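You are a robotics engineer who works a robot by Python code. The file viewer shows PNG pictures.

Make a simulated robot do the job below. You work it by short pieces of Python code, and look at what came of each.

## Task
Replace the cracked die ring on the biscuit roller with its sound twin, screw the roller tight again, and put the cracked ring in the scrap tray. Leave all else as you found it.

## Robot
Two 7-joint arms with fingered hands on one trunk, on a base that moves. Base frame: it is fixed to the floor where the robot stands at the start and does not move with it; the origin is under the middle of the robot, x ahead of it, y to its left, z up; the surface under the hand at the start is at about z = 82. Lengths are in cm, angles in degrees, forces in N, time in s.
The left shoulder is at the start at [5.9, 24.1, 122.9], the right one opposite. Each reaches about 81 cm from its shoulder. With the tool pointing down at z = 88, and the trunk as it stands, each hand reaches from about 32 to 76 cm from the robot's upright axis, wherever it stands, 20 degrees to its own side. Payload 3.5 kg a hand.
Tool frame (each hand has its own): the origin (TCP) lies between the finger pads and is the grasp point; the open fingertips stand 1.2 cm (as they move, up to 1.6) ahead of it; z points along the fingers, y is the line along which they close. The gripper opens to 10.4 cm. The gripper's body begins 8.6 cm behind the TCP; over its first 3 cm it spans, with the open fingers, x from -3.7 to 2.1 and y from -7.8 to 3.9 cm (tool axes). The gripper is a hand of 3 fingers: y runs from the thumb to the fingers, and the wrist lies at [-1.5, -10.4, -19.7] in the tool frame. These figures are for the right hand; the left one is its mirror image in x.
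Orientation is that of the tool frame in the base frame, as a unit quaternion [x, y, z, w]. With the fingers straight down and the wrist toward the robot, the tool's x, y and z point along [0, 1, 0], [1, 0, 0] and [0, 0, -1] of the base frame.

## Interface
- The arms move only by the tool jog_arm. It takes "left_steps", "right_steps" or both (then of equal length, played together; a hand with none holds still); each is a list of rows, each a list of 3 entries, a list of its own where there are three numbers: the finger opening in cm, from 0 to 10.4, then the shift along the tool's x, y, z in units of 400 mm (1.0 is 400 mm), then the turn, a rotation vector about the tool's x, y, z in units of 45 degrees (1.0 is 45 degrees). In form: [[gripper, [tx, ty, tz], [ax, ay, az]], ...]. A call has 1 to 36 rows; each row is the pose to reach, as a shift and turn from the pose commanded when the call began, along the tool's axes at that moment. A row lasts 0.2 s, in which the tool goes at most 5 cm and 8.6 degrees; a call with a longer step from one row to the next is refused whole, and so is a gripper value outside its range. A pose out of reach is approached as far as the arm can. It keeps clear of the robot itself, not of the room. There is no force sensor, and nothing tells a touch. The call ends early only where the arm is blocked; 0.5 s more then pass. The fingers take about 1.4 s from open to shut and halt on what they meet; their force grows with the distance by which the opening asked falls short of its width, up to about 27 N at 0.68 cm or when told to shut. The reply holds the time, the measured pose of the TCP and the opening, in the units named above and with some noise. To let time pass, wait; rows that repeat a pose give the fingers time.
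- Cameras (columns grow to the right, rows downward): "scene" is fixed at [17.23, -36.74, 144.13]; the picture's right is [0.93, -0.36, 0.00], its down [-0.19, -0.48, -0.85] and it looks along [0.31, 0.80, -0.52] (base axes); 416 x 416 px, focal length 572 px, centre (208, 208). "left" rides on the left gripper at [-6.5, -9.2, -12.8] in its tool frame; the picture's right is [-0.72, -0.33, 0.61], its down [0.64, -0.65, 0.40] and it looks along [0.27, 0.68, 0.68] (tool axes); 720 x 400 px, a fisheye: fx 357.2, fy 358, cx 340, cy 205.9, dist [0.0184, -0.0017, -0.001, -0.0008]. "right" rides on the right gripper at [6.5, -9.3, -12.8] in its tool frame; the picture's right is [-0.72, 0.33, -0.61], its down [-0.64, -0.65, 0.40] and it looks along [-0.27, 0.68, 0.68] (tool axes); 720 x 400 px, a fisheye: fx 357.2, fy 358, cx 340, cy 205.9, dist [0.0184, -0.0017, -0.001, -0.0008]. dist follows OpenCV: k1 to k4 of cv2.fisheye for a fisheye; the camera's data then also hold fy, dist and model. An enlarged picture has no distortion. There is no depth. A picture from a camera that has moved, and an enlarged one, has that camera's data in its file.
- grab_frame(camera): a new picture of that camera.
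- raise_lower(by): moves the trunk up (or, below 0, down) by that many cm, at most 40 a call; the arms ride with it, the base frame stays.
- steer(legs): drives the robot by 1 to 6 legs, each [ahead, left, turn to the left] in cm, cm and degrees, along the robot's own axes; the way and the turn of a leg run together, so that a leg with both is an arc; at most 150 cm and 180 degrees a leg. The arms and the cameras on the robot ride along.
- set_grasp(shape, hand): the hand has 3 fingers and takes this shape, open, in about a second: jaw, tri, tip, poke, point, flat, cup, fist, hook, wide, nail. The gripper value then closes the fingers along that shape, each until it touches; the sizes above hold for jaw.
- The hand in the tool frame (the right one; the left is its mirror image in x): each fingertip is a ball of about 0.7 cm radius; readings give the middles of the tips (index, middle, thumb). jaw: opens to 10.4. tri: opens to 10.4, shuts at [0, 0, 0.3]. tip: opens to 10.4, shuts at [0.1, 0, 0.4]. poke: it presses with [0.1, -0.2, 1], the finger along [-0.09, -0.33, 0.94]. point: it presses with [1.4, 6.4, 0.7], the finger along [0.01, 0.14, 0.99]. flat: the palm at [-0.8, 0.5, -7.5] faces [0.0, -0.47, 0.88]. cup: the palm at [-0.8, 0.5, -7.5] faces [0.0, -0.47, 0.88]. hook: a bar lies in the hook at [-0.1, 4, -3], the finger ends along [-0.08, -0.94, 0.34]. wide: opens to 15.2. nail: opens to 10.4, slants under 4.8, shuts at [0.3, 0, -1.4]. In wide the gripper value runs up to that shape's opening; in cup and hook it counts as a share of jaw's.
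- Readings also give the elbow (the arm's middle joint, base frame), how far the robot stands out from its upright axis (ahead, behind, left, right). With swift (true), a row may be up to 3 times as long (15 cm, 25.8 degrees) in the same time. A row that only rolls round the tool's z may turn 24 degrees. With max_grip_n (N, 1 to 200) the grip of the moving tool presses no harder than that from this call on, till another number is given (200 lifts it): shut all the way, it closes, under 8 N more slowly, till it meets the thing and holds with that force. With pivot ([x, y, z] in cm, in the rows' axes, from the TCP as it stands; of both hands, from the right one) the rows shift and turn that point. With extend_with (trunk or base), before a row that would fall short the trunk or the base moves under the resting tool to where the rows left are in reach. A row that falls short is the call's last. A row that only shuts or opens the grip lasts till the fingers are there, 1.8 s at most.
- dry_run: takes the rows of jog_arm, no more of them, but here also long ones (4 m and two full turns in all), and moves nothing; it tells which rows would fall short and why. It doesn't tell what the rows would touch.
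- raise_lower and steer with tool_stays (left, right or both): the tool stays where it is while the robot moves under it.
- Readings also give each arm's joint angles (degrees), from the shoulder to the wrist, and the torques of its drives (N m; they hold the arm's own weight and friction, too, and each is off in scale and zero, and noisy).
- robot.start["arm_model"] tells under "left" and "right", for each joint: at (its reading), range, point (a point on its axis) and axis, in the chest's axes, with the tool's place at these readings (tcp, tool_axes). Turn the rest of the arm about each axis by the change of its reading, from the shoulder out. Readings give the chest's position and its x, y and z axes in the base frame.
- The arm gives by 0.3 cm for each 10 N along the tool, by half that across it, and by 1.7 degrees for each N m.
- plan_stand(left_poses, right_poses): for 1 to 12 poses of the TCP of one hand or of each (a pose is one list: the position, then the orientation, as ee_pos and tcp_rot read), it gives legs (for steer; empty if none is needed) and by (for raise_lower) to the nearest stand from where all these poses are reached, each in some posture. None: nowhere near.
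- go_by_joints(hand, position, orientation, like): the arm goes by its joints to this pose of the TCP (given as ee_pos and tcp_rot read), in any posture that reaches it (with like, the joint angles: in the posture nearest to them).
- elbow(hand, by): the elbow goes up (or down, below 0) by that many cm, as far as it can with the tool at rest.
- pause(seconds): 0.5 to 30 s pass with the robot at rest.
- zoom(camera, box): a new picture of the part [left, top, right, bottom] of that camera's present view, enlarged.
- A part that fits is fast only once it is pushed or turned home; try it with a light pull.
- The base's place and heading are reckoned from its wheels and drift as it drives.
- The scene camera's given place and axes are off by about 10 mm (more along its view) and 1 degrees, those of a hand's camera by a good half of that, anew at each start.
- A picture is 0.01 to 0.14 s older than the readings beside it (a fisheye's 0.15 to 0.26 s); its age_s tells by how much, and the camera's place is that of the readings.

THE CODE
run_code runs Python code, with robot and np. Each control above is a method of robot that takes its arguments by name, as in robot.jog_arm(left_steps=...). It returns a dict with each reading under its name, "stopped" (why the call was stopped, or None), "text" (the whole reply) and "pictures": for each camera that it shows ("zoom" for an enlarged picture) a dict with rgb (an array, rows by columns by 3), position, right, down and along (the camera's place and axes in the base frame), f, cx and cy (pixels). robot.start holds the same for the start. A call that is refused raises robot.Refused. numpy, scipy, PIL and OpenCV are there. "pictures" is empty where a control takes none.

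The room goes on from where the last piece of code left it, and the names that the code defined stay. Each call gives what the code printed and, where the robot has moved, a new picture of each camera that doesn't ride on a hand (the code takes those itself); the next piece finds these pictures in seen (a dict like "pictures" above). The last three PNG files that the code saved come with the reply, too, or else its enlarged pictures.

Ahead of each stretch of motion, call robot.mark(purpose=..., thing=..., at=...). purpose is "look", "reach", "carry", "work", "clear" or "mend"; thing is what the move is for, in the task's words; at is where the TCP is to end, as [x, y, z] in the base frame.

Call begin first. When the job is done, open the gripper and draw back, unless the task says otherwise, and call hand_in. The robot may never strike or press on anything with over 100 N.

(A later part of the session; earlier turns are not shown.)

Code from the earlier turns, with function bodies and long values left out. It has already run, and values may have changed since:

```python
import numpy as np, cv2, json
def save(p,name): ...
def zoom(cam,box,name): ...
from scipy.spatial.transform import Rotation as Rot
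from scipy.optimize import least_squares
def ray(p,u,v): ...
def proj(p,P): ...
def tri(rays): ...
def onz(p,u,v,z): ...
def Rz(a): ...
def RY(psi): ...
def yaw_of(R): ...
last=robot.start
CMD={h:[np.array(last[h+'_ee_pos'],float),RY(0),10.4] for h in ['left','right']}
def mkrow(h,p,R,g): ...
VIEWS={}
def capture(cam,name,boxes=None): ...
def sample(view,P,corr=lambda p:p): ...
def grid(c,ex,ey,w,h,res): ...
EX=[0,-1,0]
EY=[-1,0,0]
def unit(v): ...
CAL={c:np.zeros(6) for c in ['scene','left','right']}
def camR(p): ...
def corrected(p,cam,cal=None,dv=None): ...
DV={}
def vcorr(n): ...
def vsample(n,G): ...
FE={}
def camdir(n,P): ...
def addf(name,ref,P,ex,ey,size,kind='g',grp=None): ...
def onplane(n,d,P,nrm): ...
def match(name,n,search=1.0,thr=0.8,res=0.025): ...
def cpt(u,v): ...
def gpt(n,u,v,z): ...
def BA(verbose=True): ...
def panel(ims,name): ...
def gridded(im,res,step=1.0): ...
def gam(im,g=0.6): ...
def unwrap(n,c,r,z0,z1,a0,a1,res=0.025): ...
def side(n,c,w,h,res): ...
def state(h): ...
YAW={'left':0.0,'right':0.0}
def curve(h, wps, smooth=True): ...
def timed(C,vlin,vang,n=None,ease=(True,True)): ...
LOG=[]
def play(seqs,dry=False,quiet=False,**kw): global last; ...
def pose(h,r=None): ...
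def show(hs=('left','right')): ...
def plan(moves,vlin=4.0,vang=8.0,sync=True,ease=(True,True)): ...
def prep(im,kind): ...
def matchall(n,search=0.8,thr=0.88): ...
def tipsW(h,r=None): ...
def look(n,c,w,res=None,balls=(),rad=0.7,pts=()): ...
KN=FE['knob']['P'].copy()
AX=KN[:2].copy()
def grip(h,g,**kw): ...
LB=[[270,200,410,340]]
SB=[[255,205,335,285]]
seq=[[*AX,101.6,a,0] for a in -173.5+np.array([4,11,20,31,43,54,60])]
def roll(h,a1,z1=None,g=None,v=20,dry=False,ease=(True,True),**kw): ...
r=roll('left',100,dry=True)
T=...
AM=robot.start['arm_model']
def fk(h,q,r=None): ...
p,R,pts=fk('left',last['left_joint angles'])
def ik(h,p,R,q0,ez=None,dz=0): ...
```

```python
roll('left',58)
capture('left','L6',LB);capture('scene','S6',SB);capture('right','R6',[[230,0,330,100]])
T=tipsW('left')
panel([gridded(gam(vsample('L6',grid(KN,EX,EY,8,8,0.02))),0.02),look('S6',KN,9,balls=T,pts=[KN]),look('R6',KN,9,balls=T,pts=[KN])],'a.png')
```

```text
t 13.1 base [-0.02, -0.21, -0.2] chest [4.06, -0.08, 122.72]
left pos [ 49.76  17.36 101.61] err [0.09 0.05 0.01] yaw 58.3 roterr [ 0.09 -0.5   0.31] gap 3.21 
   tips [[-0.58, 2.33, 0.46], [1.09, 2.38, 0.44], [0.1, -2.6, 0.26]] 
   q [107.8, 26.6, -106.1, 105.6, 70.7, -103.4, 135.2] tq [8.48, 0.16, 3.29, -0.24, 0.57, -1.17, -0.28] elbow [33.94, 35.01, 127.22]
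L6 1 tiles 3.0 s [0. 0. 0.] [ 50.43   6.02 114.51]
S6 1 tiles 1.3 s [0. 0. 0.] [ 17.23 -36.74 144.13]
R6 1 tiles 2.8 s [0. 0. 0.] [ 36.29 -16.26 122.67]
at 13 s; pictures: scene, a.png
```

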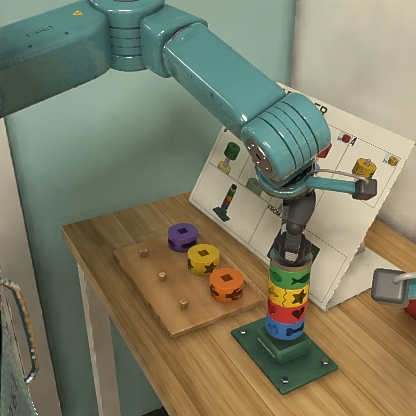

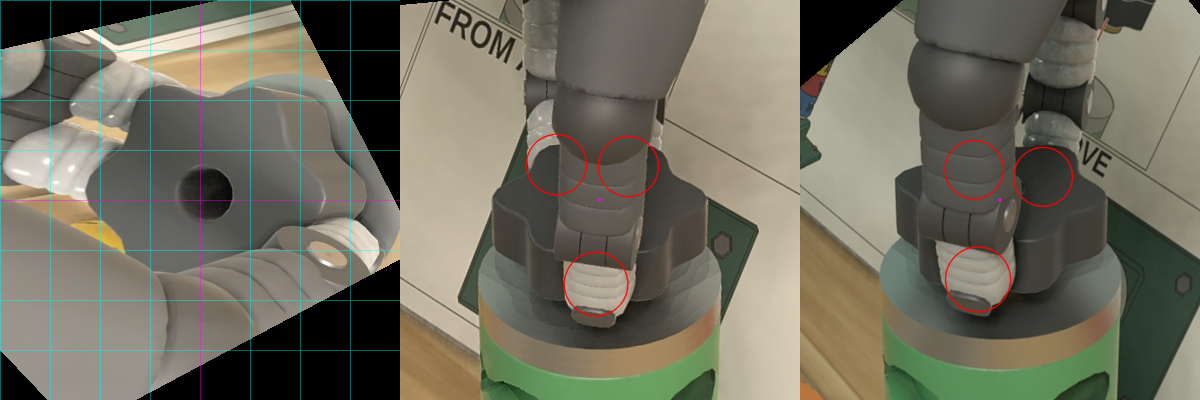

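```python
def windback(a1,z1=None,gopen=6.0,dry=False):
    w=state('left'); w0=w.copy(); w0[4]=gopen
    w[3]=a1; w[4]=gopen
    C=curve('left',[w]); C[:,4]=gopen
    seq=[w0]+list(timed(C,4,23))
    return play({'left':seq},dry=dry)
windback(-182,dry=True)
def ccw_center(n,P0,size=2.2,ref='S3'):
    T=prep(vsample(ref,grid(KN,EX,EY,size,size,0.0125)),'g'); S=prep(vsample(n,grid(P0,EX,EY,size+3,size+3,0.0125)),'g')
    m=cv2.matchTemplate(S,T,cv2.TM_CCOEFF_NORMED); _,mx,_,(j,i)=cv2.minMaxLoc(m); k=(m.shape[0]-1)/2
    P=np.array(P0)+(j-k)*0.0125*np.array(EX)+(i-k)*0.0125*np.array(EY)
    o=vcorr(n)(VIEWS[n]['full'])['position']; d=P-o; s=((AX-o[:2])@d[:2])/(d[:2]@d[:2]); return o+s*d,mx
print(ccw_center('S0',KN),ccw_center('S1',KN),ccw_center('S4',KN))
```

```text
14 rows: left hand would fall short: row 11, 12, 13, 14 (row 11: joint 3, 7 at its end (1 is at the shoulder); short by 0.1 cm and 85.0 degrees; another posture of the arm reaches the last pose; with extend_with the robot looks for a place from which the rows are in reach)
left fingertips at the last pose, as now bent (base frame): [[47.3, 18.0, 101.2], [47.2, 16.3, 101.2], [52.2, 17.1, 101.3]]
(array([ 49.67,  17.31, 101.88]), 0.9843283891677856) (array([ 49.67,  17.31, 101.88]), 0.9879248738288879) (array([ 49.67,  17.31, 101.87]), 0.9941191673278809)
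at 13 s; pictures: scene
```

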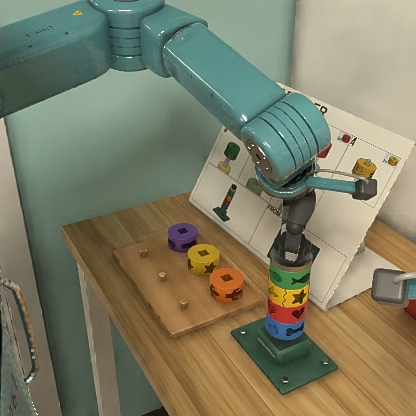

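```python
def windback(a1,z1=None,gopen=6.0,dry=False,v=23):
    w=state('left'); w0=w.copy(); w0[4]=gopen
    w[3]=a1; w[4]=gopen
    C=curve('left',[w]); C[:,4]=gopen
    seq=[w0]+list(timed(C,4,v))
    return play({'left':seq},dry=dry)
for a,v in [(-122,23),(-150,23),(-170,23),(-182,15),(-182,10),(-182,8)]:
    print(a,v,end=' '); windback(a,dry=True,v=v)
for dz in [0,8,15]:
  for ez in [116,122,128,134]:
    q=np.array(last['left_joint angles'],float); Q=[]
    for a in range(60,-200,-10):
        q,c=ik('left',np.array([*AX,101.6]),RY(a),q,ez+dz,dz); Q.append(q)
    Q=np.array(Q); print('trunk +',dz,'elbow',ez+dz,'j6 at 60,-120,-180:',Q[[0,18,24],5].round(0),'j7',Q[[0,18,24],6].round(0),'j3',Q[[0,18,24],2].round(0),'j5',Q[[0,18,24],4].round(0),'j4',Q[[0,18,24],3].round(0),round(c,3))
```

```text
-122 23 11 rows: every row is in reach
-150 23 12 rows: left hand would fall short: row 10, 11, 12 (row 10: joint 3, 7 at its end (1 is at the shoulder); short by 0.1 cm and 97.0 degrees; another posture of the arm reaches the last pose; with extend_with the robot looks for a place from which the rows are in reach)
left fingertips at the last pose, as now bent (base frame): [[47.3, 16.7, 101.2], [48.1, 15.2, 101.2], [51.9, 18.5, 101.3]]
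-170 23 13 rows: left hand would fall short: row 10, 11, 12, 13 (row 10: joint 3, 7 at its end (1 is at the shoulder); short by 0.2 cm and 99.0 degrees; another posture of the arm reaches the last pose; with extend_with the robot looks for a place from which the rows are in reach)
left fingertips at the last pose, as now bent (base frame): [[47.2, 17.5, 101.2], [47.4, 15.8, 101.2], [52.2, 17.7, 101.3]]
-182 15 19 rows: left hand would fall short: row 15, 16, 17, 18, 19 (row 15: joint 3, 7 at its end (1 is at the shoulder); short by 0.2 cm and 86.0 degrees; another posture of the arm reaches the last pose; with extend_with the robot looks for a place from which the rows are in reach)
left fingertips at the last pose, as now bent (base frame): [[47.3, 18.0, 101.2], [47.2, 16.3, 101.2], [52.2, 17.1, 101.3]]
-182 10 27 rows: left hand would fall short: row 21, 22, 23, 24, 25, 26, 27 (row 21: joint 3, 7 at its end (1 is at the shoulder); short by 0.1 cm and 90.0 degrees; another posture of the arm reaches the last pose; with extend_with the robot looks for a place from which the rows are in reach)
left fingertips at the last pose, as now bent (base frame): [[47.3, 18.0, 101.2], [47.2, 16.3, 101.2], [52.2, 17.1, 101.3]]
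-182 8 33 rows: left hand would fall short: row 25, 26, 27, 28, 29, 30, 31, 32, 33 (row 25: joint 3, 7 at its end (1 is at the shoulder); short by 0.2 cm and 96.0 degrees; another posture of the arm reaches the last pose; with extend_with the robot looks for a place from which the rows are in reach)
left fingertips at the last pose, as now bent (base frame): [[47.3, 18.0, 101.2], [47.2, 16.3, 101.2], [52.2, 17.1, 101.3]]
trunk + 0 elbow 116 j6 at 60,-120,-180: [-126.  -98. -134.] j7 [ 122.  -79. -136.] j3 [-74. -62. -54.] j5 [ 48. 108.  82.] j4 [105.  72.  52.] 0.0
trunk + 0 elbow 122 j6 at 60,-120,-180: [-115.  -85. -118.] j7 [ 131.  -86. -139.] j3 [-91. -90. -91.] j5 [ 62. 126. 113.] j4 [105.  72.  52.] 0.0
trunk + 0 elbow 128 j6 at 60,-120,-180: [-102.  -75. -105.] j7 [ 137.  -97. -150.] j3 [-108. -119. -128.] j5 [ 73. 147. 142.] j4 [105.  72.  52.] 0.0
trunk + 0 elbow 134 j6 at 60,-120,-180: [-88. -70. -97.] j7 [ 140. -116. -172.] j3 [-125. -151. -176.] j5 [ 84. 177. 185.] j4 [105.  72.  54.] 0.113
trunk + 8 elbow 124 j6 at 60,-120,-180: [-112.  -84. -117.] j7 [ 131.  -89. -143.] j3 [-91. -81. -80.] j5 [ 50. 115.  97.] j4 [102.  69.  47.] 0.0
trunk + 8 elbow 130 j6 at 60,-120,-180: [-100.  -72. -102.] j7 [ 139.  -98. -150.] j3 [-108. -111. -121.] j5 [ 62. 138. 132.] j4 [102.  69.  47.] 0.0
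trunk + 8 elbow 136 j6 at 60,-120,-180: [-86. -64. -91.] j7 [ 145. -115. -173.] j3 [-126. -144. -178.] j5 [ 74. 168. 185.] j4 [102.  69.  49.] 0.046
trunk + 8 elbow 142 j6 at 60,-120,-180: [-68. -67. -86.] j7 [ 148. -142. -173.] j3 [-144. -181. -177.] j5 [ 87. 213. 185.] j4 [102.  71.  56.] 1.552
trunk + 15 elbow 131 j6 at 60,-120,-180: [ -99.  -73. -102.] j7 [ 138. -101. -154.] j3 [-106. -101. -112.] j5 [ 52. 127. 120.] j4 [96. 62. 35.] 0.0
trunk + 15 elbow 137 j6 at 60,-120,-180: [-86. -63. -89.] j7 [ 146. -116. -173.] j3 [-125. -137. -180.] j5 [ 65. 161. 185.] j4 [96. 62. 39.] 0.078
trunk + 15 elbow 143 j6 at 60,-120,-180: [-68.  64.  83.] j7 [152.  36.   6.] j3 [-145. -180. -179.] j5 [79. 34.  5.] j4 [96. 64. 48.] 1.5
trunk + 15 elbow 149 j6 at 60,-120,-180: [-38. -61. -78.] j7 [151. 214. 186.] j3 [-171. -180. -178.] j5 [ 105. -145. -175.] j4 [96. 68. 55.] 5.059
at 13 s; pictures: scene
```

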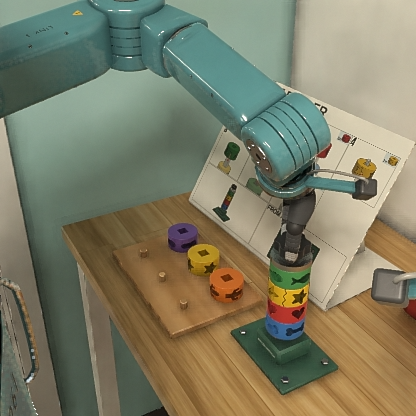

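```python
robot.mark(purpose='reach',thing='knob of the roller (next stroke)',at=[*AX,101.7])
windback(-62)
capture('left','L7',LB);capture('scene','S7',SB);capture('right','R7',[[230,0,330,100]])
print(ccw_center('S7',KN))
T=tipsW('left')
panel([gridded(gam(vsample('L7',grid(KN,EX,EY,8,8,0.02))),0.02),look('S7',KN,9,balls=T,pts=[KN]),look('R7',KN,9,balls=T,pts=[KN])],'a.png')
w=state('left');w[3]=-182
play({'left':timed(curve('left',[w]),4,23)},dry=True);
```

```text
t 16.3 base [-0.03, -0.21, -0.2] chest [3.83, -0.12, 123.34]
left pos [ 49.52  17.27 101.55] err [-0.15 -0.04 -0.05] yaw -61.9 roterr [-0.06  0.22  0.13] gap 5.87 
   tips [[-0.59, 3.73, 0.41], [1.1, 3.75, 0.49], [0.09, -3.79, 0.26]] 
   q [107.4, 52.4, -108.6, 103.5, 105.5, -43.3, -17.7] tq [9.19, -0.94, 6.09, -0.82, 0.1, 0.54, 0.09] elbow [26.44, 46.29, 126.33]
L7 1 tiles 2.5 s [0. 0. 0.] [ 39.73  22.53 114.46]
S7 1 tiles 1.2 s [0. 0. 0.] [ 17.23 -36.74 144.13]
R7 1 tiles 2.6 s [0. 0. 0.] [ 36.24 -16.25 122.68]
(array([ 49.68,  17.3 , 101.96]), 0.9884040355682373)
7 rows: every row is in reach
at 16 s; pictures: scene, a.png
```

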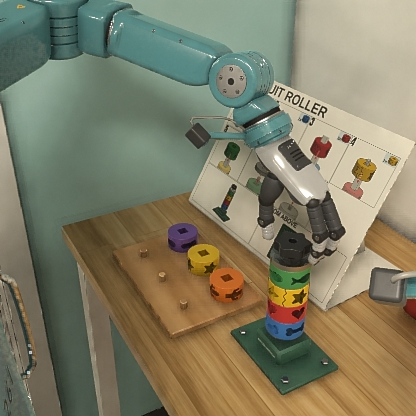

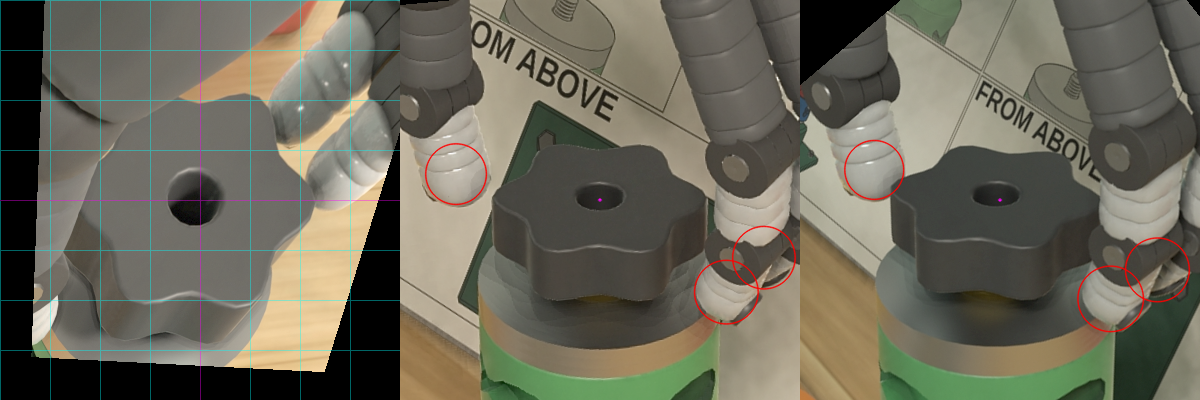

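```python
w=state('left');w[3]=-182
seq=list(timed(curve('left',[w]),4,23)); w2=w.copy(); w2[4]=0
play({'left':seq+[w2]})
def stroke_seq(a1,dz,v=23):
    w=state('left'); s=np.sign(a1-w[3])
    first=w.copy(); first[2]+=dz; first[3]+=s*8; first[4]=0
    n=int(np.ceil((abs(a1-first[3])-8)/v)); ang=first[3]+np.r_[np.linspace(0,a1-s*8-first[3],n+1)[1:],a1-first[3]]
    return [first]+[[*first[:3],a,0] for a in ang]
seq=stroke_seq(58,0.25)
r=play({'left':seq},dry=True)
```

```text
t 19.7 base [-0.03, -0.21, -0.2] chest [3.8, -0.07, 123.19]
left pos [ 49.48  17.29 101.51] err [-0.19 -0.02 -0.09] yaw 177.9 roterr [-0.08  0.08 -0.11] gap 3.35 
   tips [[-0.61, 2.42, 0.39], [1.15, 2.38, 0.39], [0.05, -2.57, 0.35]] 
   q [97.8, 15.1, -98.4, 50.8, 117.9, -115.5, -142.8] tq [13.36, 0.35, 4.16, -0.6, 0.09, -0.34, 0.03] elbow [35.53, 28.98, 123.18]
12 rows: left hand would fall short: row 9, 10, 11, 12 (row 9: joint 6, 7 at its end (1 is at the shoulder); short by 0.2 cm and 135.0 degrees; another posture of the arm reaches the last pose; with extend_with the robot looks for a place from which the rows are in reach)
left fingertips at the last pose, as now bent (base frame): [[51.4, 19.0, 101.4], [49.9, 20.0, 101.4], [48.2, 15.1, 101.5]]
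at 20 s; pictures: scene
```

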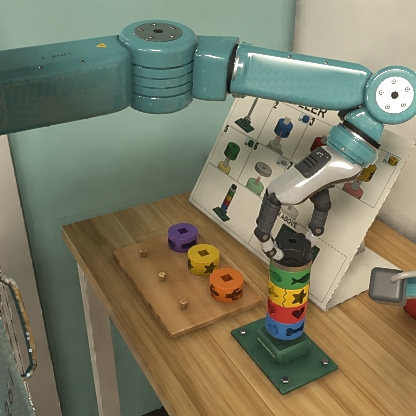

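```python
def mkrow2(h,w):
    p0,Rc,_=CMD[h]
    t=Rc.T@(np.array(w[:3],float)-p0)/40
    return [float(min(max(w[4],0),10.4)),[float(x) for x in t],[0.0,0.0,float(-(w[3]-YAW[h])/45)]]
def play(seqs,dry=False,quiet=False,**kw):
    global last
    n=max(len(s) for s in seqs.values()); args={}
    for h,s in seqs.items():
        s=list(s)+[s[-1]]*(n-len(s)); args[h+'_steps']=[mkrow2(h,w) for w in s]
    if dry:
        r=robot.dry_run(**args); print(n,'rows:',r['text'].split('\n')[0] if 'every row' in r['text'] else r['text']); return 'every row' in r['text']
    r=robot.jog_arm(**args,**kw); last=r; LOG.append(r)
    for h,s in seqs.items():
        w=s[-1]; CMD[h]=[np.array(w[:3],float),RY(w[3]),float(w[4])]; YAW[h]=float(w[3])
    if r['stopped']: print('STOPPED',r['stopped'],'\n',r['text'])
    if not quiet: show(seqs.keys())
    return r
def rise(n,ref='S6'):
    # vertical shift of the knob's side lobes in the scene view
    o=vcorr(n)(VIEWS[n]['full'])['position']; d=unit((KN-o)*[1,1,0]); ex=np.cross(d,[0,0,1]); out=[]
    for s in (-1,1):
        c=KN+ex*s*1.75+[0,0,-0.5]
        T=prep(vsample(ref,grid(c,ex,[0,0,-1],1.2,1.8,0.0125)),'g'); S=prep(vsample(n,grid(c+[0,0,0.6],ex,[0,0,-1],1.7,3.8,0.0125)),'g')
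        m=cv2.matchTemplate(S,T,cv2.TM_CCOEFF_NORMED); _,mx,_,(j,i)=cv2.minMaxLoc(m)
        out.append((round(0.6-(i-(m.shape[0]-1)/2)*0.0125,3),round((j-(m.shape[1]-1)/2)*0.0125,3),round(mx,2)))
    return out
seq=stroke_seq(58,0.25)
if play({'left':seq},dry=True):
    robot.mark(purpose='work',thing='knob of the roller (unscrew)',at=[*AX,101.85])
    play({'left':seq})
    capture('left','L8',LB);capture('scene','S8',SB)
    print(rise('S8'))
    T=tipsW('left')
    panel([gridded(gam(vsample('L8',grid(KN,EX,EY,8,8,0.02))),0.02),look('S8',KN,9,balls=T,pts=[KN]),look('S6',KN,9,pts=[KN])],'a.png')
```

```text
12 rows: every row is in reach
t 22.7 base [-0.03, -0.21, -0.2] chest [3.89, -0.06, 123.12]
left pos [ 49.66  17.23 101.71] err [-0.01 -0.08 -0.14] yaw 58.0 roterr [-0.19  0.17 -0.05] gap 3.19 
   tips [[-0.61, 2.42, 0.39], [1.06, 2.43, 0.44], [-0.05, -2.55, 0.29]] 
   q [110.3, 25.6, -109.8, 105.2, 73.1, -100.1, 135.5] tq [10.9, 0.15, 5.58, -0.92, -0.06, -1.05, 0.03] elbow [33.59, 34.52, 128.85]
L8 1 tiles 2.5 s [0. 0. 0.] [ 50.28   5.94 114.71]
S8 1 tiles 0.8 s [0. 0. 0.] [ 17.23 -36.74 144.13]
[(0.1, 0.013, 0.98), (0.1, 0.0, 0.99)]
at 23 s; pictures: scene, a.png
```

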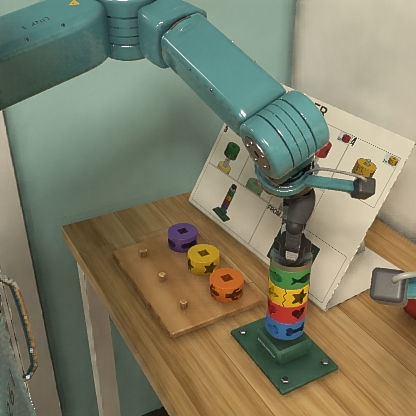

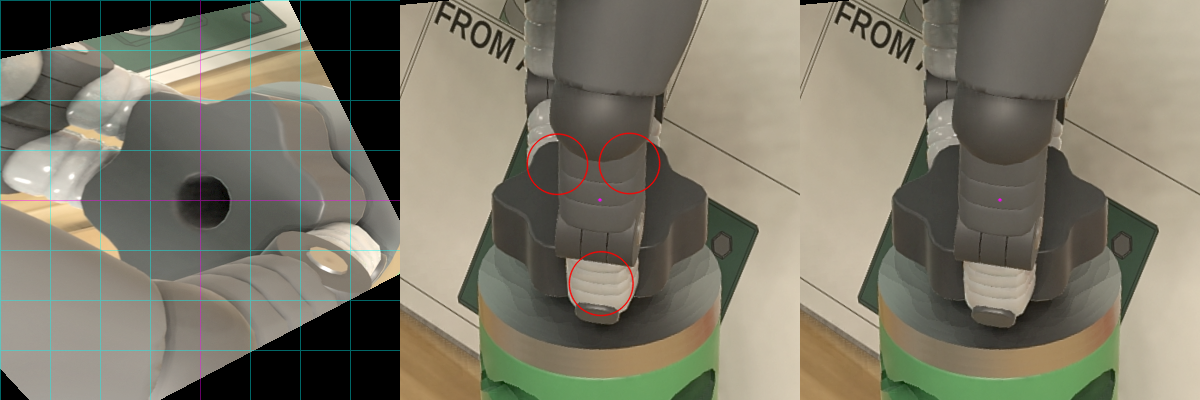

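```python
def back_seq(a1,dz,gopen=5.8,v=23,close=True):
    w=state('left'); s=np.sign(a1-w[3]); w0=w.copy(); w0[4]=gopen
    first=w0.copy(); first[2]+=dz; first[3]+=s*8
    n=int(np.ceil((abs(a1-first[3])-8)/v)); ang=first[3]+np.r_[np.linspace(0,a1-s*8-first[3],n+1)[1:],a1-first[3]]
    seq=[w0,first]+[[*first[:3],a,gopen] for a in ang]
    if close: seq.append([*first[:3],a1,0])
    return seq
NS=2; prev=0.1
def cycle():
    global NS,prev
    seq=back_seq(-182,-0.15)
    if not play({'left':seq},dry=True): return False
    robot.mark(purpose='reach',thing='knob of the roller (next stroke)',at=list(map(float,seq[-1][:3])))
    r=play({'left':seq},quiet=True)
    print('  grip',r['left_finger_gap'],r['left_fingertips'],r['left_ee_pos'])
    if r['stopped'] or not 2.8<r['left_finger_gap']<3.9: return False
    seq=stroke_seq(58,0.25)
    if not play({'left':seq},dry=True): return False
    robot.mark(purpose='work',thing='knob of the roller (unscrew)',at=list(map(float,seq[-1][:3])))
    r=play({'left':seq},quiet=True); NS+=1
    capture('scene','Sx',SB); z=rise('Sx'); zz=np.mean([a[0] for a in z])
    print('stroke',NS,'rise',z,'pos',r['left_ee_pos'],'cmd',CMD['left'][0],'elbow',r['left_elbow'],r['left_joint angles'])
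    ok=abs(zz-prev-0.1)<0.04 and not r['stopped']; prev=zz
    return ok
for i in range(2):
    if not cycle(): break
capture('left','Lx',LB);T=tipsW('left')
panel([gridded(gam(vsample('Lx',grid(KN+[0,0,prev+0.1],EX,EY,8,8,0.02))),0.02),look('Sx',KN,9,balls=T,pts=[KN]),look('S6',KN,9,pts=[KN])],'a.png')
```

```text
14 rows: every row is in reach
  grip 3.37 [[-0.5, 2.37, 0.45], [1.13, 2.55, 0.39], [0.05, -2.6, 0.24]] [49.67, 17.25, 101.7]
12 rows: every row is in reach
Sx 1 tiles 0.9 s [0. 0. 0.] [ 17.23 -36.74 144.13]
stroke 3 rise [(0.187, 0.013, 0.97), (0.2, 0.013, 0.98)] pos [49.81, 17.26, 101.86] cmd [ 49.67  17.31 101.95] elbow [33.69, 34.22, 129.86] [112.9, 24.6, -112.5, 105.0, 75.3, -98.3, 136.5]
14 rows: every row is in reach
  grip 3.38 [[-0.57, 2.37, 0.44], [1.1, 2.44, 0.33], [0.05, -2.6, 0.24]] [49.58, 17.35, 101.7]
12 rows: every row is in reach
Sx 1 tiles 0.9 s [0. 0. 0.] [ 17.23 -36.74 144.13]
stroke 4 rise [(0.275, 0.062, 0.93), (0.337, 0.025, 0.92)] pos [49.79, 17.33, 102.03] cmd [ 49.67  17.31 102.05] elbow [33.46, 34.43, 129.97] [112.4, 25.1, -112.4, 105.3, 74.6, -98.0, 136.3]
Lx 1 tiles 2.2 s [0. 0. 0.] [ 50.45   6.16 114.88]
at 40 s; pictures: scene, a.png
```

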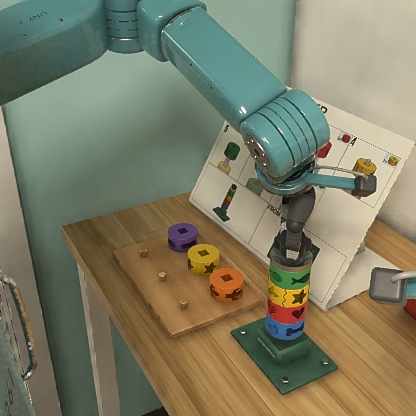

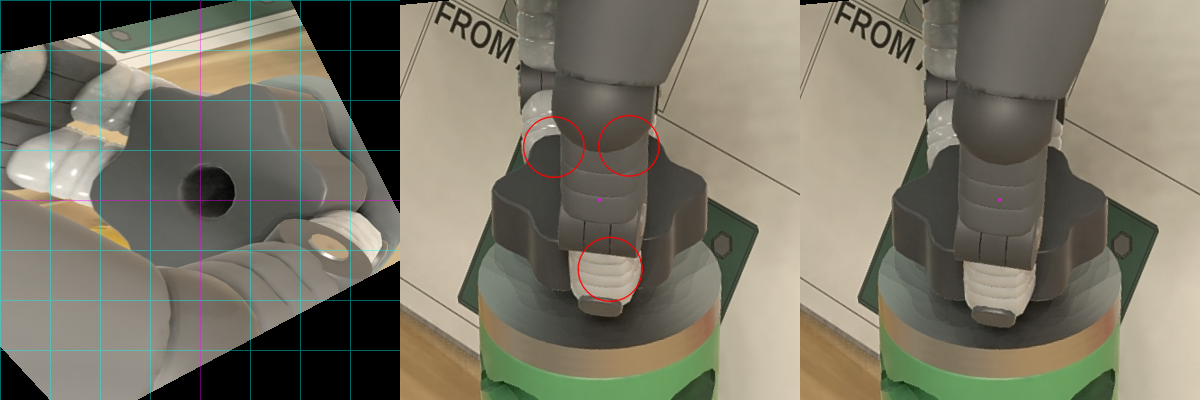

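```python
w=state('left'); w[2]+=0.3
play({'left':[w]})
capture('scene','Sx',SB); print(rise('Sx'))
panel([look('Sx',KN,9,pts=[KN]),look('S6',KN,9,pts=[KN])],'a.png')
```

```text
t 40.8 base [-0.03, -0.21, -0.2] chest [3.98, 0.06, 123.28]
left pos [ 49.78  17.33 102.06] err [ 0.11  0.02 -0.29] yaw 58.1 roterr [-0.39 -0.13  0.09] gap 3.16 
   tips [[-0.54, 2.45, 0.35], [1.2, 2.43, 0.38], [-0.18, -2.61, 0.29]] 
   q [112.5, 25.1, -112.4, 105.4, 74.7, -98.1, 136.2] tq [11.49, 0.68, 5.58, -0.52, 0.08, -1.27, -0.19] elbow [33.46, 34.43, 129.97]
Sx 1 tiles 0.8 s [0. 0. 0.] [ 17.23 -36.74 144.13]
[(0.275, 0.062, 0.93), (0.35, 0.025, 0.92)]
at 41 s; pictures: scene, a.png
```

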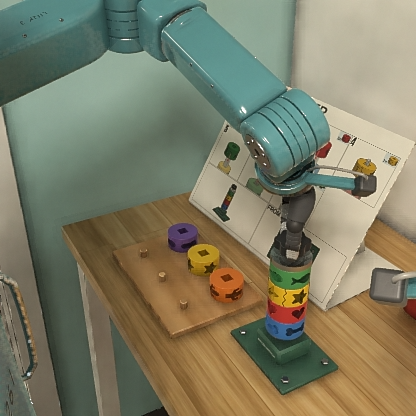

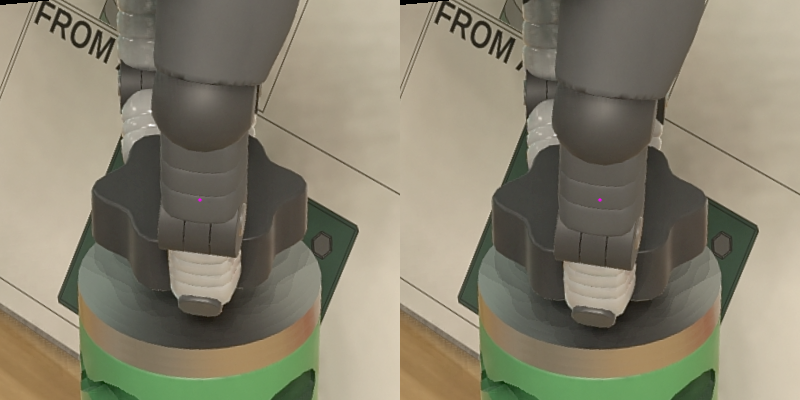

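```python
def cycle(dzb=-0.2,dzs=0.3):
    global NS,prev
    seq=back_seq(-182,dzb)
    if not play({'left':seq},dry=True): return False
    robot.mark(purpose='reach',thing='knob of the roller (next stroke)',at=list(map(float,seq[-1][:3])))
    r=play({'left':seq},quiet=True)
    capture('scene','Sy',SB); print('  knob top',ccw_center('Sy',KN))
    print('  grip',r['left_finger_gap'],r['left_fingertips'],r['left_ee_pos'])
    if r['stopped'] or not 2.8<r['left_finger_gap']<3.9: return False
    seq=stroke_seq(58,dzs)
    if not play({'left':seq},dry=True): return False
    robot.mark(purpose='work',thing='knob of the roller (unscrew)',at=list(map(float,seq[-1][:3])))
    r=play({'left':seq},quiet=True); NS+=1
    capture('scene','Sx',SB); z=rise('Sx'); zz=np.mean([a[0] for a in z])
    print('stroke',NS,'rise',z,'pos',r['left_ee_pos'],'cmd',CMD['left'][0],'elbow',r['left_elbow'],r['left_joint angles'],r['robot x, y, heading'])
    ok=abs(zz-prev-0.1)<0.04 and not r['stopped']; prev=zz
    return ok
ok=cycle(-0.45)
if ok: ok=cycle()
print(ok)
capture('left','Lx',LB);T=tipsW('left')
panel([gridded(gam(vsample('Lx',grid(KN+[0,0,prev+0.1],EX,EY,8,8,0.02))),0.02),look('Sx',KN,9,balls=T,pts=[KN]),look('Sy',KN,9,pts=[KN])],'a.png')
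```

```text
14 rows: every row is in reach
Sy 1 tiles 0.9 s [0. 0. 0.] [ 17.23 -36.74 144.13]
  knob top (array([ 49.67,  17.31, 102.26]), 0.9875848293304443)
  grip 3.19 [[-0.5, 2.56, 0.37], [1.18, 2.38, 0.38], [-0.07, -2.58, 0.34]] [49.63, 17.23, 101.85]
12 rows: every row is in reach
Sx 1 tiles 1.2 s [0. 0. 0.] [ 17.23 -36.74 144.13]
stroke 5 rise [(0.375, 0.05, 0.94), (0.438, 0.025, 0.93)] pos [49.75, 17.33, 102.03] cmd [ 49.67  17.31 102.2 ] elbow [33.59, 34.53, 129.7] [112.6, 25.1, -111.8, 105.5, 74.9, -98.8, 136.1] [-0.03, -0.21, -0.2]
14 rows: every row is in reach
Sy 1 tiles 0.9 s [0. 0. 0.] [ 17.23 -36.74 144.13]
  knob top (array([ 49.67,  17.31, 102.36]), 0.9888342022895813)
  grip 3.31 [[-0.61, 2.28, 0.37], [1.18, 2.38, 0.38], [-0.07, -2.58, 0.34]] [49.54, 17.37, 101.97]
12 rows: every row is in reach
Sx 1 tiles 0.8 s [0. 0. 0.] [ 17.23 -36.74 144.13]
stroke 6 rise [(0.475, 0.038, 0.95), (0.525, 0.013, 0.96)] pos [49.73, 17.27, 102.11] cmd [ 49.67  17.31 102.3 ] elbow [33.54, 34.37, 129.75] [113.8, 25.1, -112.2, 105.6, 75.5, -98.4, 136.1] [-0.03, -0.21, -0.2]
True
Lx 1 tiles 3.8 s [0. 0. 0.] [ 50.4    6.07 115.08]
at 59 s; pictures: scene, a.png
```

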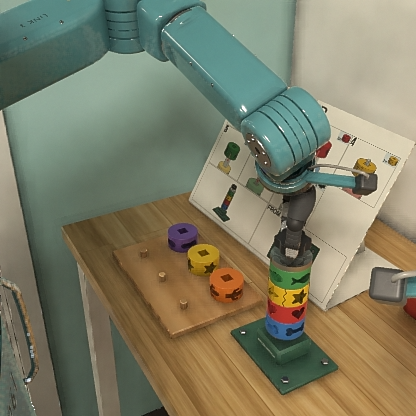

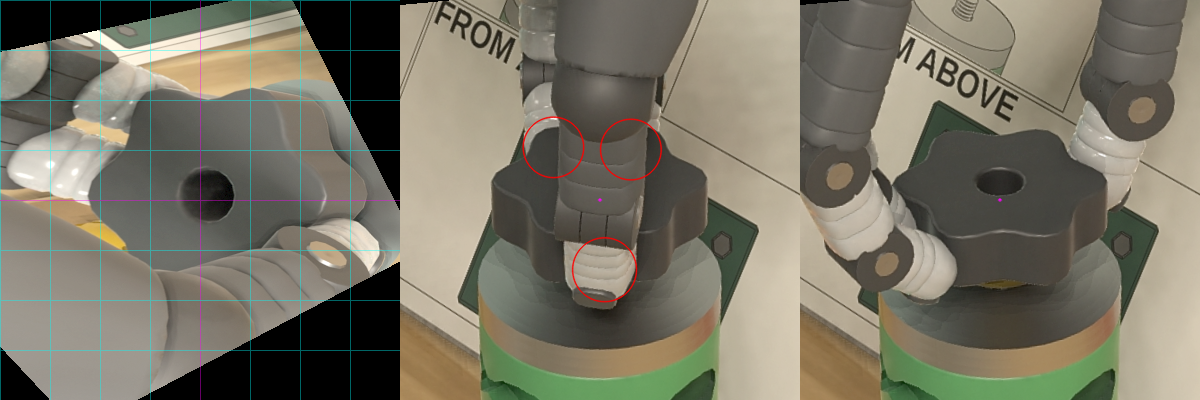

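```python
for i in range(3):
    ok=cycle()
    if not ok: break
print(ok)
capture('left','Lx',LB);T=tipsW('left')
panel([gridded(gam(vsample('Lx',grid(KN+[0,0,prev+0.1],EX,EY,8,8,0.02))),0.02),look('Sx',KN,9,balls=T,pts=[KN]),look('Sy',KN,9,pts=[KN])],'a.png')
```

```text
14 rows: every row is in reach
Sy 1 tiles 0.9 s [0. 0. 0.] [ 17.23 -36.74 144.13]
  knob top (array([ 49.68,  17.3 , 102.46]), 0.9842185378074646)
  grip 3.19 [[-0.61, 2.28, 0.37], [1.06, 2.37, 0.38], [-0.07, -2.58, 0.34]] [49.53, 17.28, 102.05]
12 rows: every row is in reach
Sx 1 tiles 1.3 s [0. 0. 0.] [ 17.23 -36.74 144.13]
stroke 7 rise [(0.675, -0.038, 0.96), (0.738, -0.05, 0.99)] pos [49.73, 17.41, 102.36] cmd [ 49.67  17.31 102.4 ] elbow [33.4, 33.99, 130.64] [116.7, 24.5, -114.2, 105.9, 77.8, -97.1, 136.2] [-0.03, -0.21, -0.2]
False
Lx 1 tiles 3.6 s [0. 0. 0.] [ 50.64   6.06 115.09]
at 68 s; pictures: scene, a.png
```

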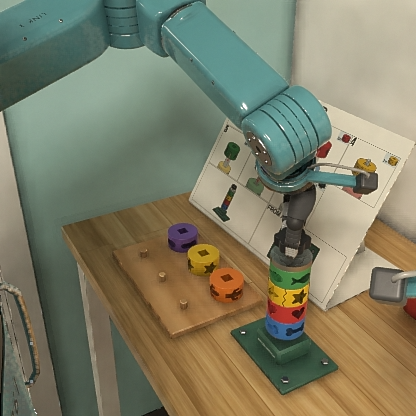

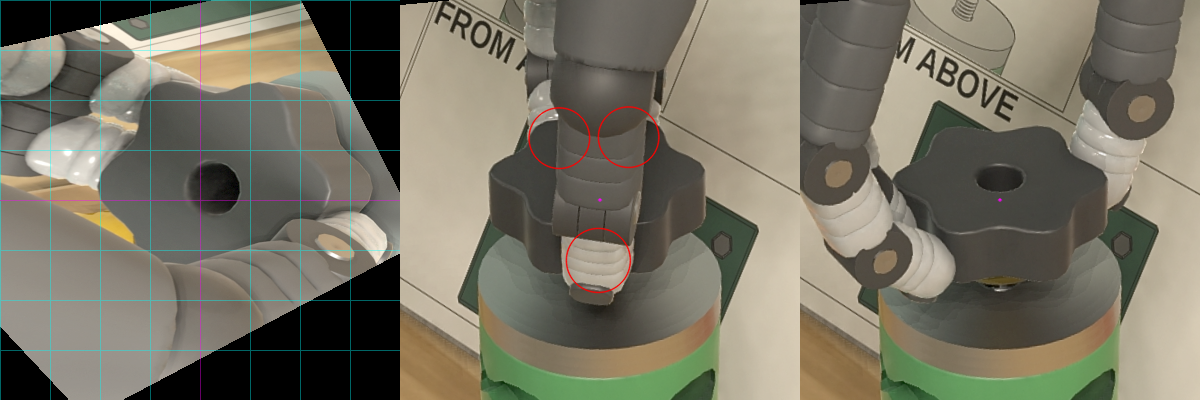

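```python
robot.mark(purpose='carry',thing='knob of the roller (set aside)',at=[37.0,19.5,83.95])
w=state('left'); w[2]+=0.6
play({'left':[w]})
capture('scene','Sx',SB); print(rise('Sx'))
capture('right','Rx',[[230,0,330,100]])
panel([look('Sx',KN,9,pts=[KN]),look('Rx',KN,9,pts=[KN])],'a.png')
```

```text
t 68.5 base [-0.04, -0.21, -0.2] chest [4.08, -0.06, 122.24]
left pos [ 49.56  17.26 102.93] err [-0.11 -0.05 -0.07] yaw 58.0 roterr [-0.11  0.03 -0.05] gap 2.96 
   tips [[-0.63, 2.38, 0.43], [0.97, 2.31, 0.42], [-0.01, -2.72, 0.32]] 
   q [117.3, 24.6, -113.7, 105.9, 78.5, -97.5, 135.6] tq [10.24, 0.0, 4.97, -1.49, -0.34, -0.4, -0.02] elbow [33.5, 34.21, 130.96]
Sx 1 tiles 0.9 s [0. 0. 0.] [ 17.23 -36.74 144.13]
[(1.212, -0.15, 0.94), (1.2, -0.163, 0.99)]
Rx 1 tiles 2.6 s [0. 0. 0.] [ 36.25 -16.25 122.67]
at 68 s; pictures: scene, a.png
```

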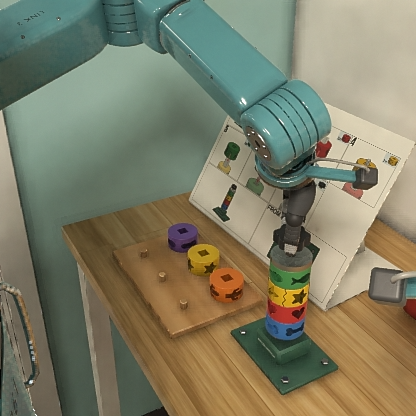

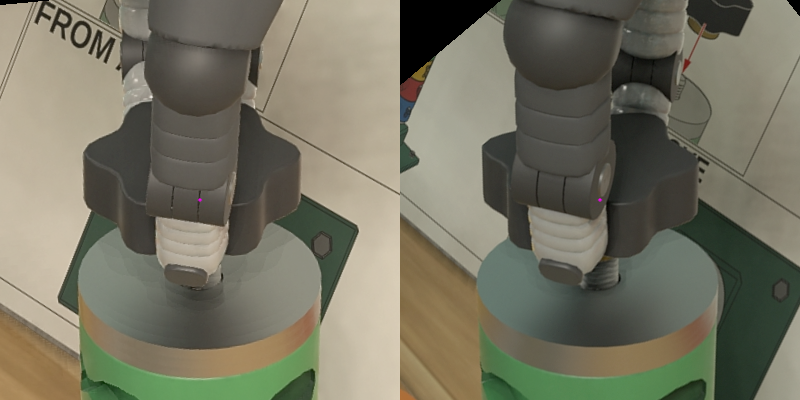

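```python
PK=np.array([37.0,19.5])
sl=timed(curve('left',[[49.4,17.35,105.0,54,0],[43.0,18.6,104.0,35,0],[37.6,19.4,96.0,15,0],[*PK,88.0,8,0],[*PK,85.0,8,0]]),3.5,8)
sr=timed(curve('right',[[49.67,17.31,105.5,45,7.6]]),4.0,8)
k=5
sr=np.array([state('right')]*k+list(sr))
print(len(sl),len(sr))
def bodypts(h,w):
    s=-1 if h=='left' else 1
    L=np.array([[0,5,0],[0,-5,0],[0,5,-6],[0,-5,-6],[0,0,-10],[-1.5*s,-5,-15],[-1.5*s,-10.4,-19.7],[6.5*s,-9.2,-12.8]])
    return np.array(w[:3])+L@RY(w[3]).T
def clearance(sl,sr):
    n=max(len(sl),len(sr)); return [round(float(np.min(np.linalg.norm(bodypts('left',sl[min(i,len(sl)-1)])[:,None]-bodypts('right',sr[min(i,len(sr)-1)])[None],axis=2))),1) for i in range(n)]
print(clearance(sl,sr))
ok=play({'left':sl,'right':sr},dry=True)
```

```text
11 15
[13.9, 14.3, 16.3, 19.3, 22.4, 24.2, 24.6, 24.5, 23.4, 22.5, 21.2, 19.7, 17.2, 15.7, 15.0]
15 rows: left hand would fall short: row 7, 8 (row 7: joint 4 at its end (1 is at the shoulder); short by 3.1 cm and 5.0 degrees; another posture of the arm reaches the last pose; with extend_with the robot looks for a place from which the rows are in reach)
left fingertips at the last pose, as now bent (base frame): [[39.3, 19.2, 84.6], [39.1, 20.8, 84.6], [34.3, 19.1, 84.7]]
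right fingertips at the last pose, as now bent (base frame): [[52.5, 21.1, 105.1], [53.7, 19.9, 105.1], [46.2, 14.0, 105.2]]
at 68 s; pictures: scene
```

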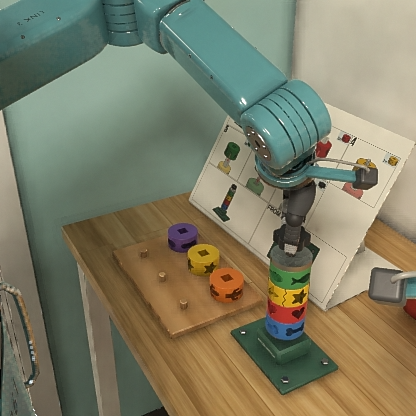

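```python
PK=np.array([38.0,19.0])
sl=timed(curve('left',[[49.4,17.35,105.0,58,0],[43.5,18.2,104.3,54,0],[38.8,18.9,97.0,48,0],[*PK,89.0,44,0],[*PK,85.0,43,0]]),3.0,8)
sr=timed(curve('right',[[49.67,17.31,105.5,45,7.6]]),4.0,8)
sr=np.array([state('right')]*4+list(sr))
print(len(sl),len(sr),clearance(sl,sr))
if play({'left':sl,'right':sr},dry=True):
    robot.mark(purpose='carry',thing='knob of the roller (set aside)',at=[*PK,83.95])
    play({'left':sl,'right':sr})
    capture('right','R2');capture('scene','S9');capture('left','L9',LB+[[380,120,560,300]])
    save(VIEWS['R2']['full'],'b.png')
    T=tipsW('left');TR=tipsW('right')
    panel([look('S9',[*PK,84],10,balls=T),look('S9',[*AX,102],12,balls=TR),look('R2',[*AX,100],9)],'a.png')
```

```text
12 14 [13.9, 14.2, 15.1, 16.6, 16.9, 16.4, 15.4, 15.2, 13.4, 12.7, 12.8, 13.3, 13.8, 14.2]
14 rows: every row is in reach
t 71.8 base [-0.03, -0.21, -0.2] chest [4.08, -0.08, 122.29]
left pos [37.92 19.15 84.8 ] err [-0.08  0.15 -0.2 ] yaw 42.7 roterr [ 0.11 -0.05 -0.29] gap 2.94 
   tips [[-0.63, 2.38, 0.43], [0.97, 2.31, 0.42], [-0.01, -2.72, 0.32]] 
   q [91.6, 30.6, -125.1, 127.7, 42.6, -96.4, 151.2] tq [9.06, 0.44, 4.02, 0.79, -0.24, -0.65, 0.04] elbow [33.25, 37.39, 117.95]
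right pos [ 49.67  17.45 105.59] err [0.   0.14 0.09] yaw 45.0 roterr [ 0.    0.   -0.03] gap 7.62 
   tips [[0.57, 4.57, 0.39], [-1.07, 4.5, 0.35], [-0.02, -4.59, 0.16]] 
   q [99.8, -6.4, -87.7, 73.5, -110.3, 63.1, -140.0] tq [13.89, 0.13, 6.45, 1.12, -0.31, -0.49, 0.24] elbow [35.72, -17.79, 123.74]
R2 15 tiles 21.4 s [0. 0. 0.] [ 38.47  15.59 118.27]
S9 16 tiles 7.8 s [0. 0. 0.] [ 17.23 -36.74 144.13]
L9 2 tiles 4.5 s [0. 0. 0.] [35.5   8.03 97.74]
at 72 s; pictures: scene, b.png, a.png
```

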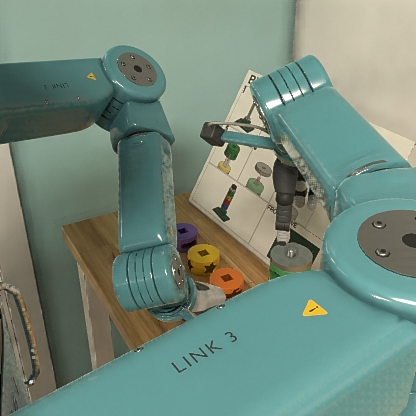

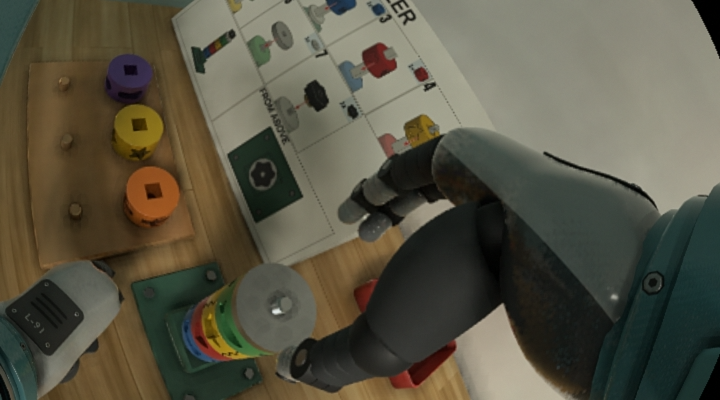

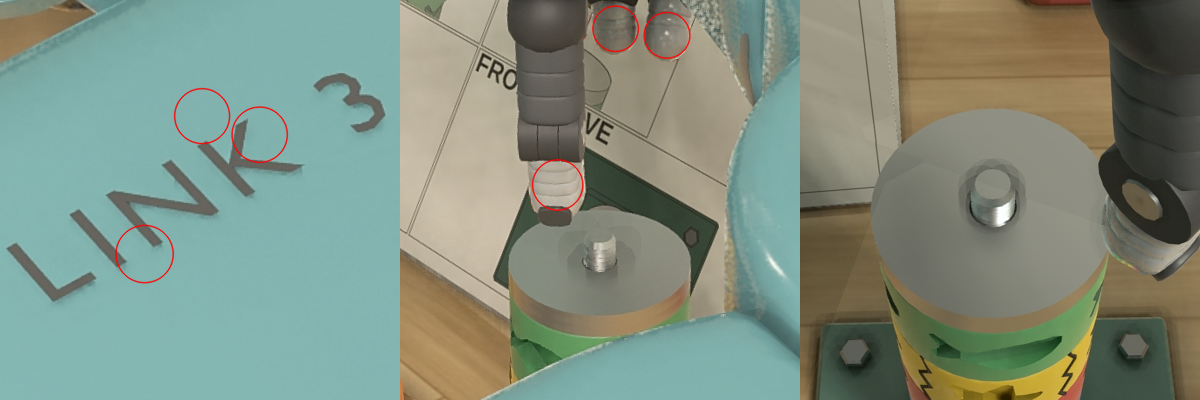

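```python
for n in ['L3','L4','L5','L6','L7','L8','Lx','S3','S4','S5','S6','S7','S8','Sx','Sy','R6','R7','Rx','L9']: pass
FE['knob']['dead']=True
for k in ['bNL','bNR','bFL','bFR']: pass
matchall('R2',0.6); matchall('S9',0.4)
BAV=['S0','S1','S2','S9','L0','L1','L2','R0','R1','R2']
import inspect
def BA(verbose=True):
    vs=BAV; names=[k for k in FE if len([v for v in FE[k]['obs'] if v in vs and (VIEWS[v]['cam']!='scene')])+any(VIEWS[v]['cam']=='scene' for v in FE[k]['obs'] if v in vs)>=2]; cams=['scene','left','right']
    x0=np.concatenate([CAL[c] for c in cams]+[DV.get(v,np.zeros(6)) for v in vs]+[FE[k]['P'] for k in names])
    ob={v:[(i,FE[k]['obs'][v]) for i,k in enumerate(names) if v in FE[k]['obs']] for v in vs}
    ob={v:(np.array([a for a,b in o],int),np.array([b for a,b in o]).reshape(-1,3)) for v,o in ob.items()}
    grp={g:[i for i,k in enumerate(names) if FE[k]['grp']==g] for g in ['bolt','ring','peg','table','card']}
    def res(x,raw=False):
        cal={c:x[6*i:6*i+6] for i,c in enumerate(cams)}; dv=x[18:18+6*len(vs)].reshape(-1,6); P=x[18+6*len(vs):].reshape(-1,3)
        out=[];rr={}
        for j,v in enumerate(vs):
            idx,D=ob[v]
            if len(idx)==0: continue
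            c=corrected(VIEWS[v]['full'],VIEWS[v]['cam'],cal[VIEWS[v]['cam']],dv[j]); q=(P[idx]-c['position'])@camR(c)
            e=np.cross(q,D); rr[v]=np.linalg.norm(e,axis=1)
            s=e/0.015; nn=np.linalg.norm(s,axis=1,keepdims=True)+1e-9
            out.append((s/nn*np.sqrt(4*np.log1p(nn**2/4))).ravel())
        if raw: return rr
        for c in cams:
            k=1 if c=='scene' else 0.55
            out.append(cal[c]/(np.array([.7,.7,.7,.6,.6,1.0])*k))
        for j,v in enumerate(vs): out.append(dv[j]/(np.array([.15,.15,.15,.07,.07,.07]) if VIEWS[v]['cam']!='scene' else 1e-3))
        for g in ['bolt','ring','peg','table']:
            if len(grp[g])>1: z=P[grp[g],2]; s=(z-np.median(z) if False else z-z.mean())/0.04; out.append(np.sign(s)*np.sqrt(4*np.log1p(s**2/4)+1e-18))
        Q=P[grp['card']]; Q=Q-Q.mean(0); nrm=np.linalg.svd(Q,full_matrices=False)[2][2]; nrm*=np.sign(nrm[2]); out.append(Q@nrm/0.03)
        return np.concatenate(out)
    s=least_squares(res,x0,method='trf',max_nfev=40); x=s.x
    for i,c in enumerate(cams): CAL[c]=x[6*i:6*i+6]
    for j,v in enumerate(vs): DV[v]=x[18+6*j:24+6*j]
    for i,k in enumerate(names): FE[k]['P']=x[18+6*len(vs):].reshape(-1,3)[i]
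    cov=np.linalg.pinv(s.jac.T@s.jac); sd=np.sqrt(np.diag(cov))
    if verbose:
        print('\ncost',s.cost); 
        for i,c in enumerate(cams): print(c,CAL[c],'+-',sd[6*i:6*i+6])
        for v,e in res(x,True).items(): print(v,len(e),'median',np.median(e).round(3),'max',e.max().round(3),DV[v])
        for i,k in enumerate(names):
            if FE[k]['grp']!='card' and not k.startswith('t_'): print(k,FE[k]['P'],'+-',sd[18+6*len(vs):].reshape(-1,3)[i],len(FE[k]['obs']))
        print('table z',np.median([FE[names[i]]['P'][2] for i in grp['table']]))
BA()
KN2=FE['knob']['P']
zw=KN2[2]-2.12
panel([gridded(gam(vsample(n,grid([*KN2[:2],z],EX,EY,7,7,0.0175))),0.0175) for n,z in [('R2',zw),('S9',zw)]]+[side('S9',[*KN2[:2],zw],4,4,0.01)],'a.png')
```

```text
R2 32 features
S9 12 features

cost 142.232420740582
scene [ 0.04 -0.17 -0.19  0.06 -0.36 -0.03] +- [0.06 0.12 0.08 0.15 0.23 0.22]
left [ 0.58 -0.22 -0.06 -0.11  0.44  0.74] +- [0.12 0.1  0.12 0.16 0.12 0.19]
right [ 0.15  0.13  0.01  0.04 -0.28 -0.2 ] +- [0.12 0.11 0.12 0.17 0.12 0.19]
S0 27 median 0.002 max 0.11 [-0.  0. -0.  0.  0. -0.]
S1 29 median 0.002 max 0.153 [ 0.  0.  0.  0. -0.  0.]
S2 24 median 0.002 max 0.046 [ 0. -0.  0. -0. -0.  0.]
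S9 11 median 0.001 max 0.005 [-0.  0. -0.  0.  0. -0.]
L0 38 median 0.005 max 0.165 [-0.01  0.05  0.04 -0.02  0.02  0.07]
L1 28 median 0.008 max 0.574 [ 0.1  -0.04  0.02  0.09  0.01 -0.09]
L2 7 median 0.016 max 0.191 [-0.   -0.05 -0.06 -0.07 -0.01  0.03]
R0 38 median 0.006 max 0.222 [-0.05  0.06  0.04 -0.02 -0.08  0.02]
R1 32 median 0.007 max 0.214 [ 0.09 -0.07 -0.1  -0.01  0.01  0.01]
R2 32 median 0.004 max 0.308 [-0.01  0.03  0.06  0.03  0.06 -0.03]
bNL [45.37 22.31 83.12] +- [0.06 0.06 0.28] 2
bNR [47.02 11.4  83.13] +- [0.07 0.07 0.28] 2
bFL [52.34 23.27 83.13] +- [0.07 0.07 0.28] 4
orange [46.48 31.56 86.16] +- [0.07 0.07 0.27] 9
yellow [45.29 39.47 86.15] +- [0.08 0.09 0.27] 7
peg1 [38.62 30.38 84.52] +- [0.07 0.07 0.29] 2
peg2 [37.45 38.22 84.53] +- [0.08 0.09 0.28] 2
knob [ 49.68  17.31 101.82] +- [0.06 0.05 0.26] 7
joint [52.28 33.79 81.97] +- [0.08 0.08 0.28] 7
purple [44.2  47.28 86.16] +- [0.1  0.11 0.28] 5
scr1 [72.71 13.07 83.97] +- [0.1  0.09 0.28] 4
scr2 [73.29  9.08 83.91] +- [0.11 0.1  0.28] 3
table z 81.98339769908839
at 72 s; pictures: a.png
```

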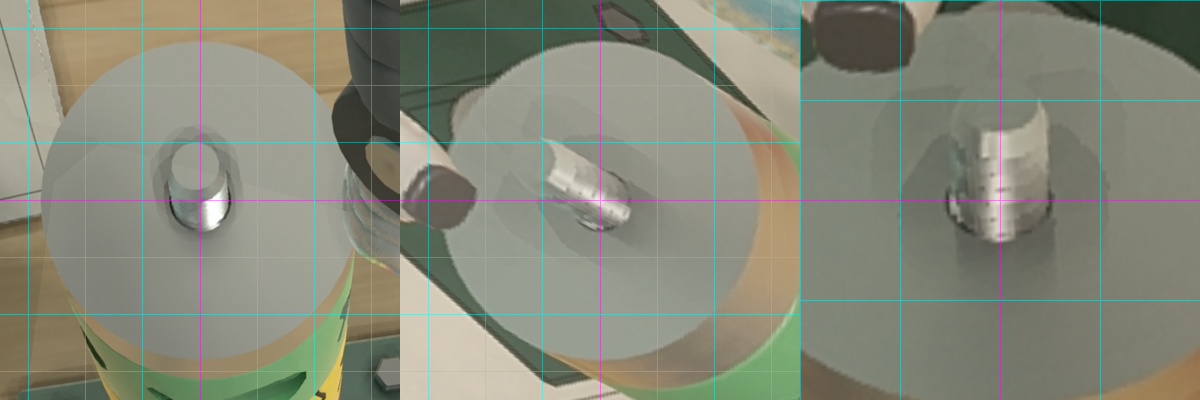

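```python
AX=np.array([49.68,17.31])
sl=[[*PK,84.5,43,0],[*PK,84.15,43,0],[*PK,83.95,43,0],[*PK,83.95,43,0],[*PK,83.95,43,0]]
xr=[49.68,17.22]
sr=[[*xr,z,45,7.2] for z in (104.3,102.5,101.0,100.1,99.75)]
robot.mark(purpose='carry',thing='knob of the roller (set aside)',at=[*PK,83.95])
play({'left':sl,'right':sr})
RB=[[250,200,390,340],[230,260,370,400]]
capture('right','R3',RB);capture('scene','Sx',[[255,215,335,295]]);capture('left','Lx',LB)
TR=tipsW('right');T=tipsW('left')
panel([look('Sx',[*AX,99.7],10,balls=TR),look('R3',[*AX,99.7],10,balls=TR),look('Lx',[*PK,84],8,balls=T)],'a.png')
```

```text
t 73.1 base [-0.03, -0.21, -0.2] chest [4.07, -0.06, 122.29]
left pos [37.84 19.05 83.96] err [-0.16  0.05  0.01] yaw 42.7 roterr [-0.05 -0.11 -0.29] gap 2.94 
   tips [[-0.63, 2.38, 0.43], [0.97, 2.31, 0.42], [-0.01, -2.72, 0.32]] 
   q [90.3, 30.1, -125.4, 126.3, 41.4, -96.0, 151.5] tq [8.76, 0.33, 3.97, 0.75, -0.24, -0.65, 0.05] elbow [32.94, 37.32, 117.55]
right pos [49.56 17.21 99.63] err [-0.12 -0.01 -0.12] yaw 45.0 roterr [-0.11  0.04 -0.03] gap 7.15 
   tips [[0.62, 4.29, 0.37], [-1.09, 4.23, 0.36], [0.04, -4.38, 0.31]] 
   q [94.4, -5.7, -92.3, 74.6, -115.7, 58.3, -137.2] tq [14.23, -0.68, 6.12, 1.98, -0.47, -0.61, 0.31] elbow [36.06, -18.01, 120.89]
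R3 2 tiles 5.0 s [0. 0. 0.] [ 38.43  15.18 112.5 ]
Sx 1 tiles 0.9 s [0. 0. 0.] [ 17.23 -36.74 144.13]
Lx 1 tiles 3.1 s [0. 0. 0.] [35.52  7.99 96.81]
at 73 s; pictures: scene, a.png
```

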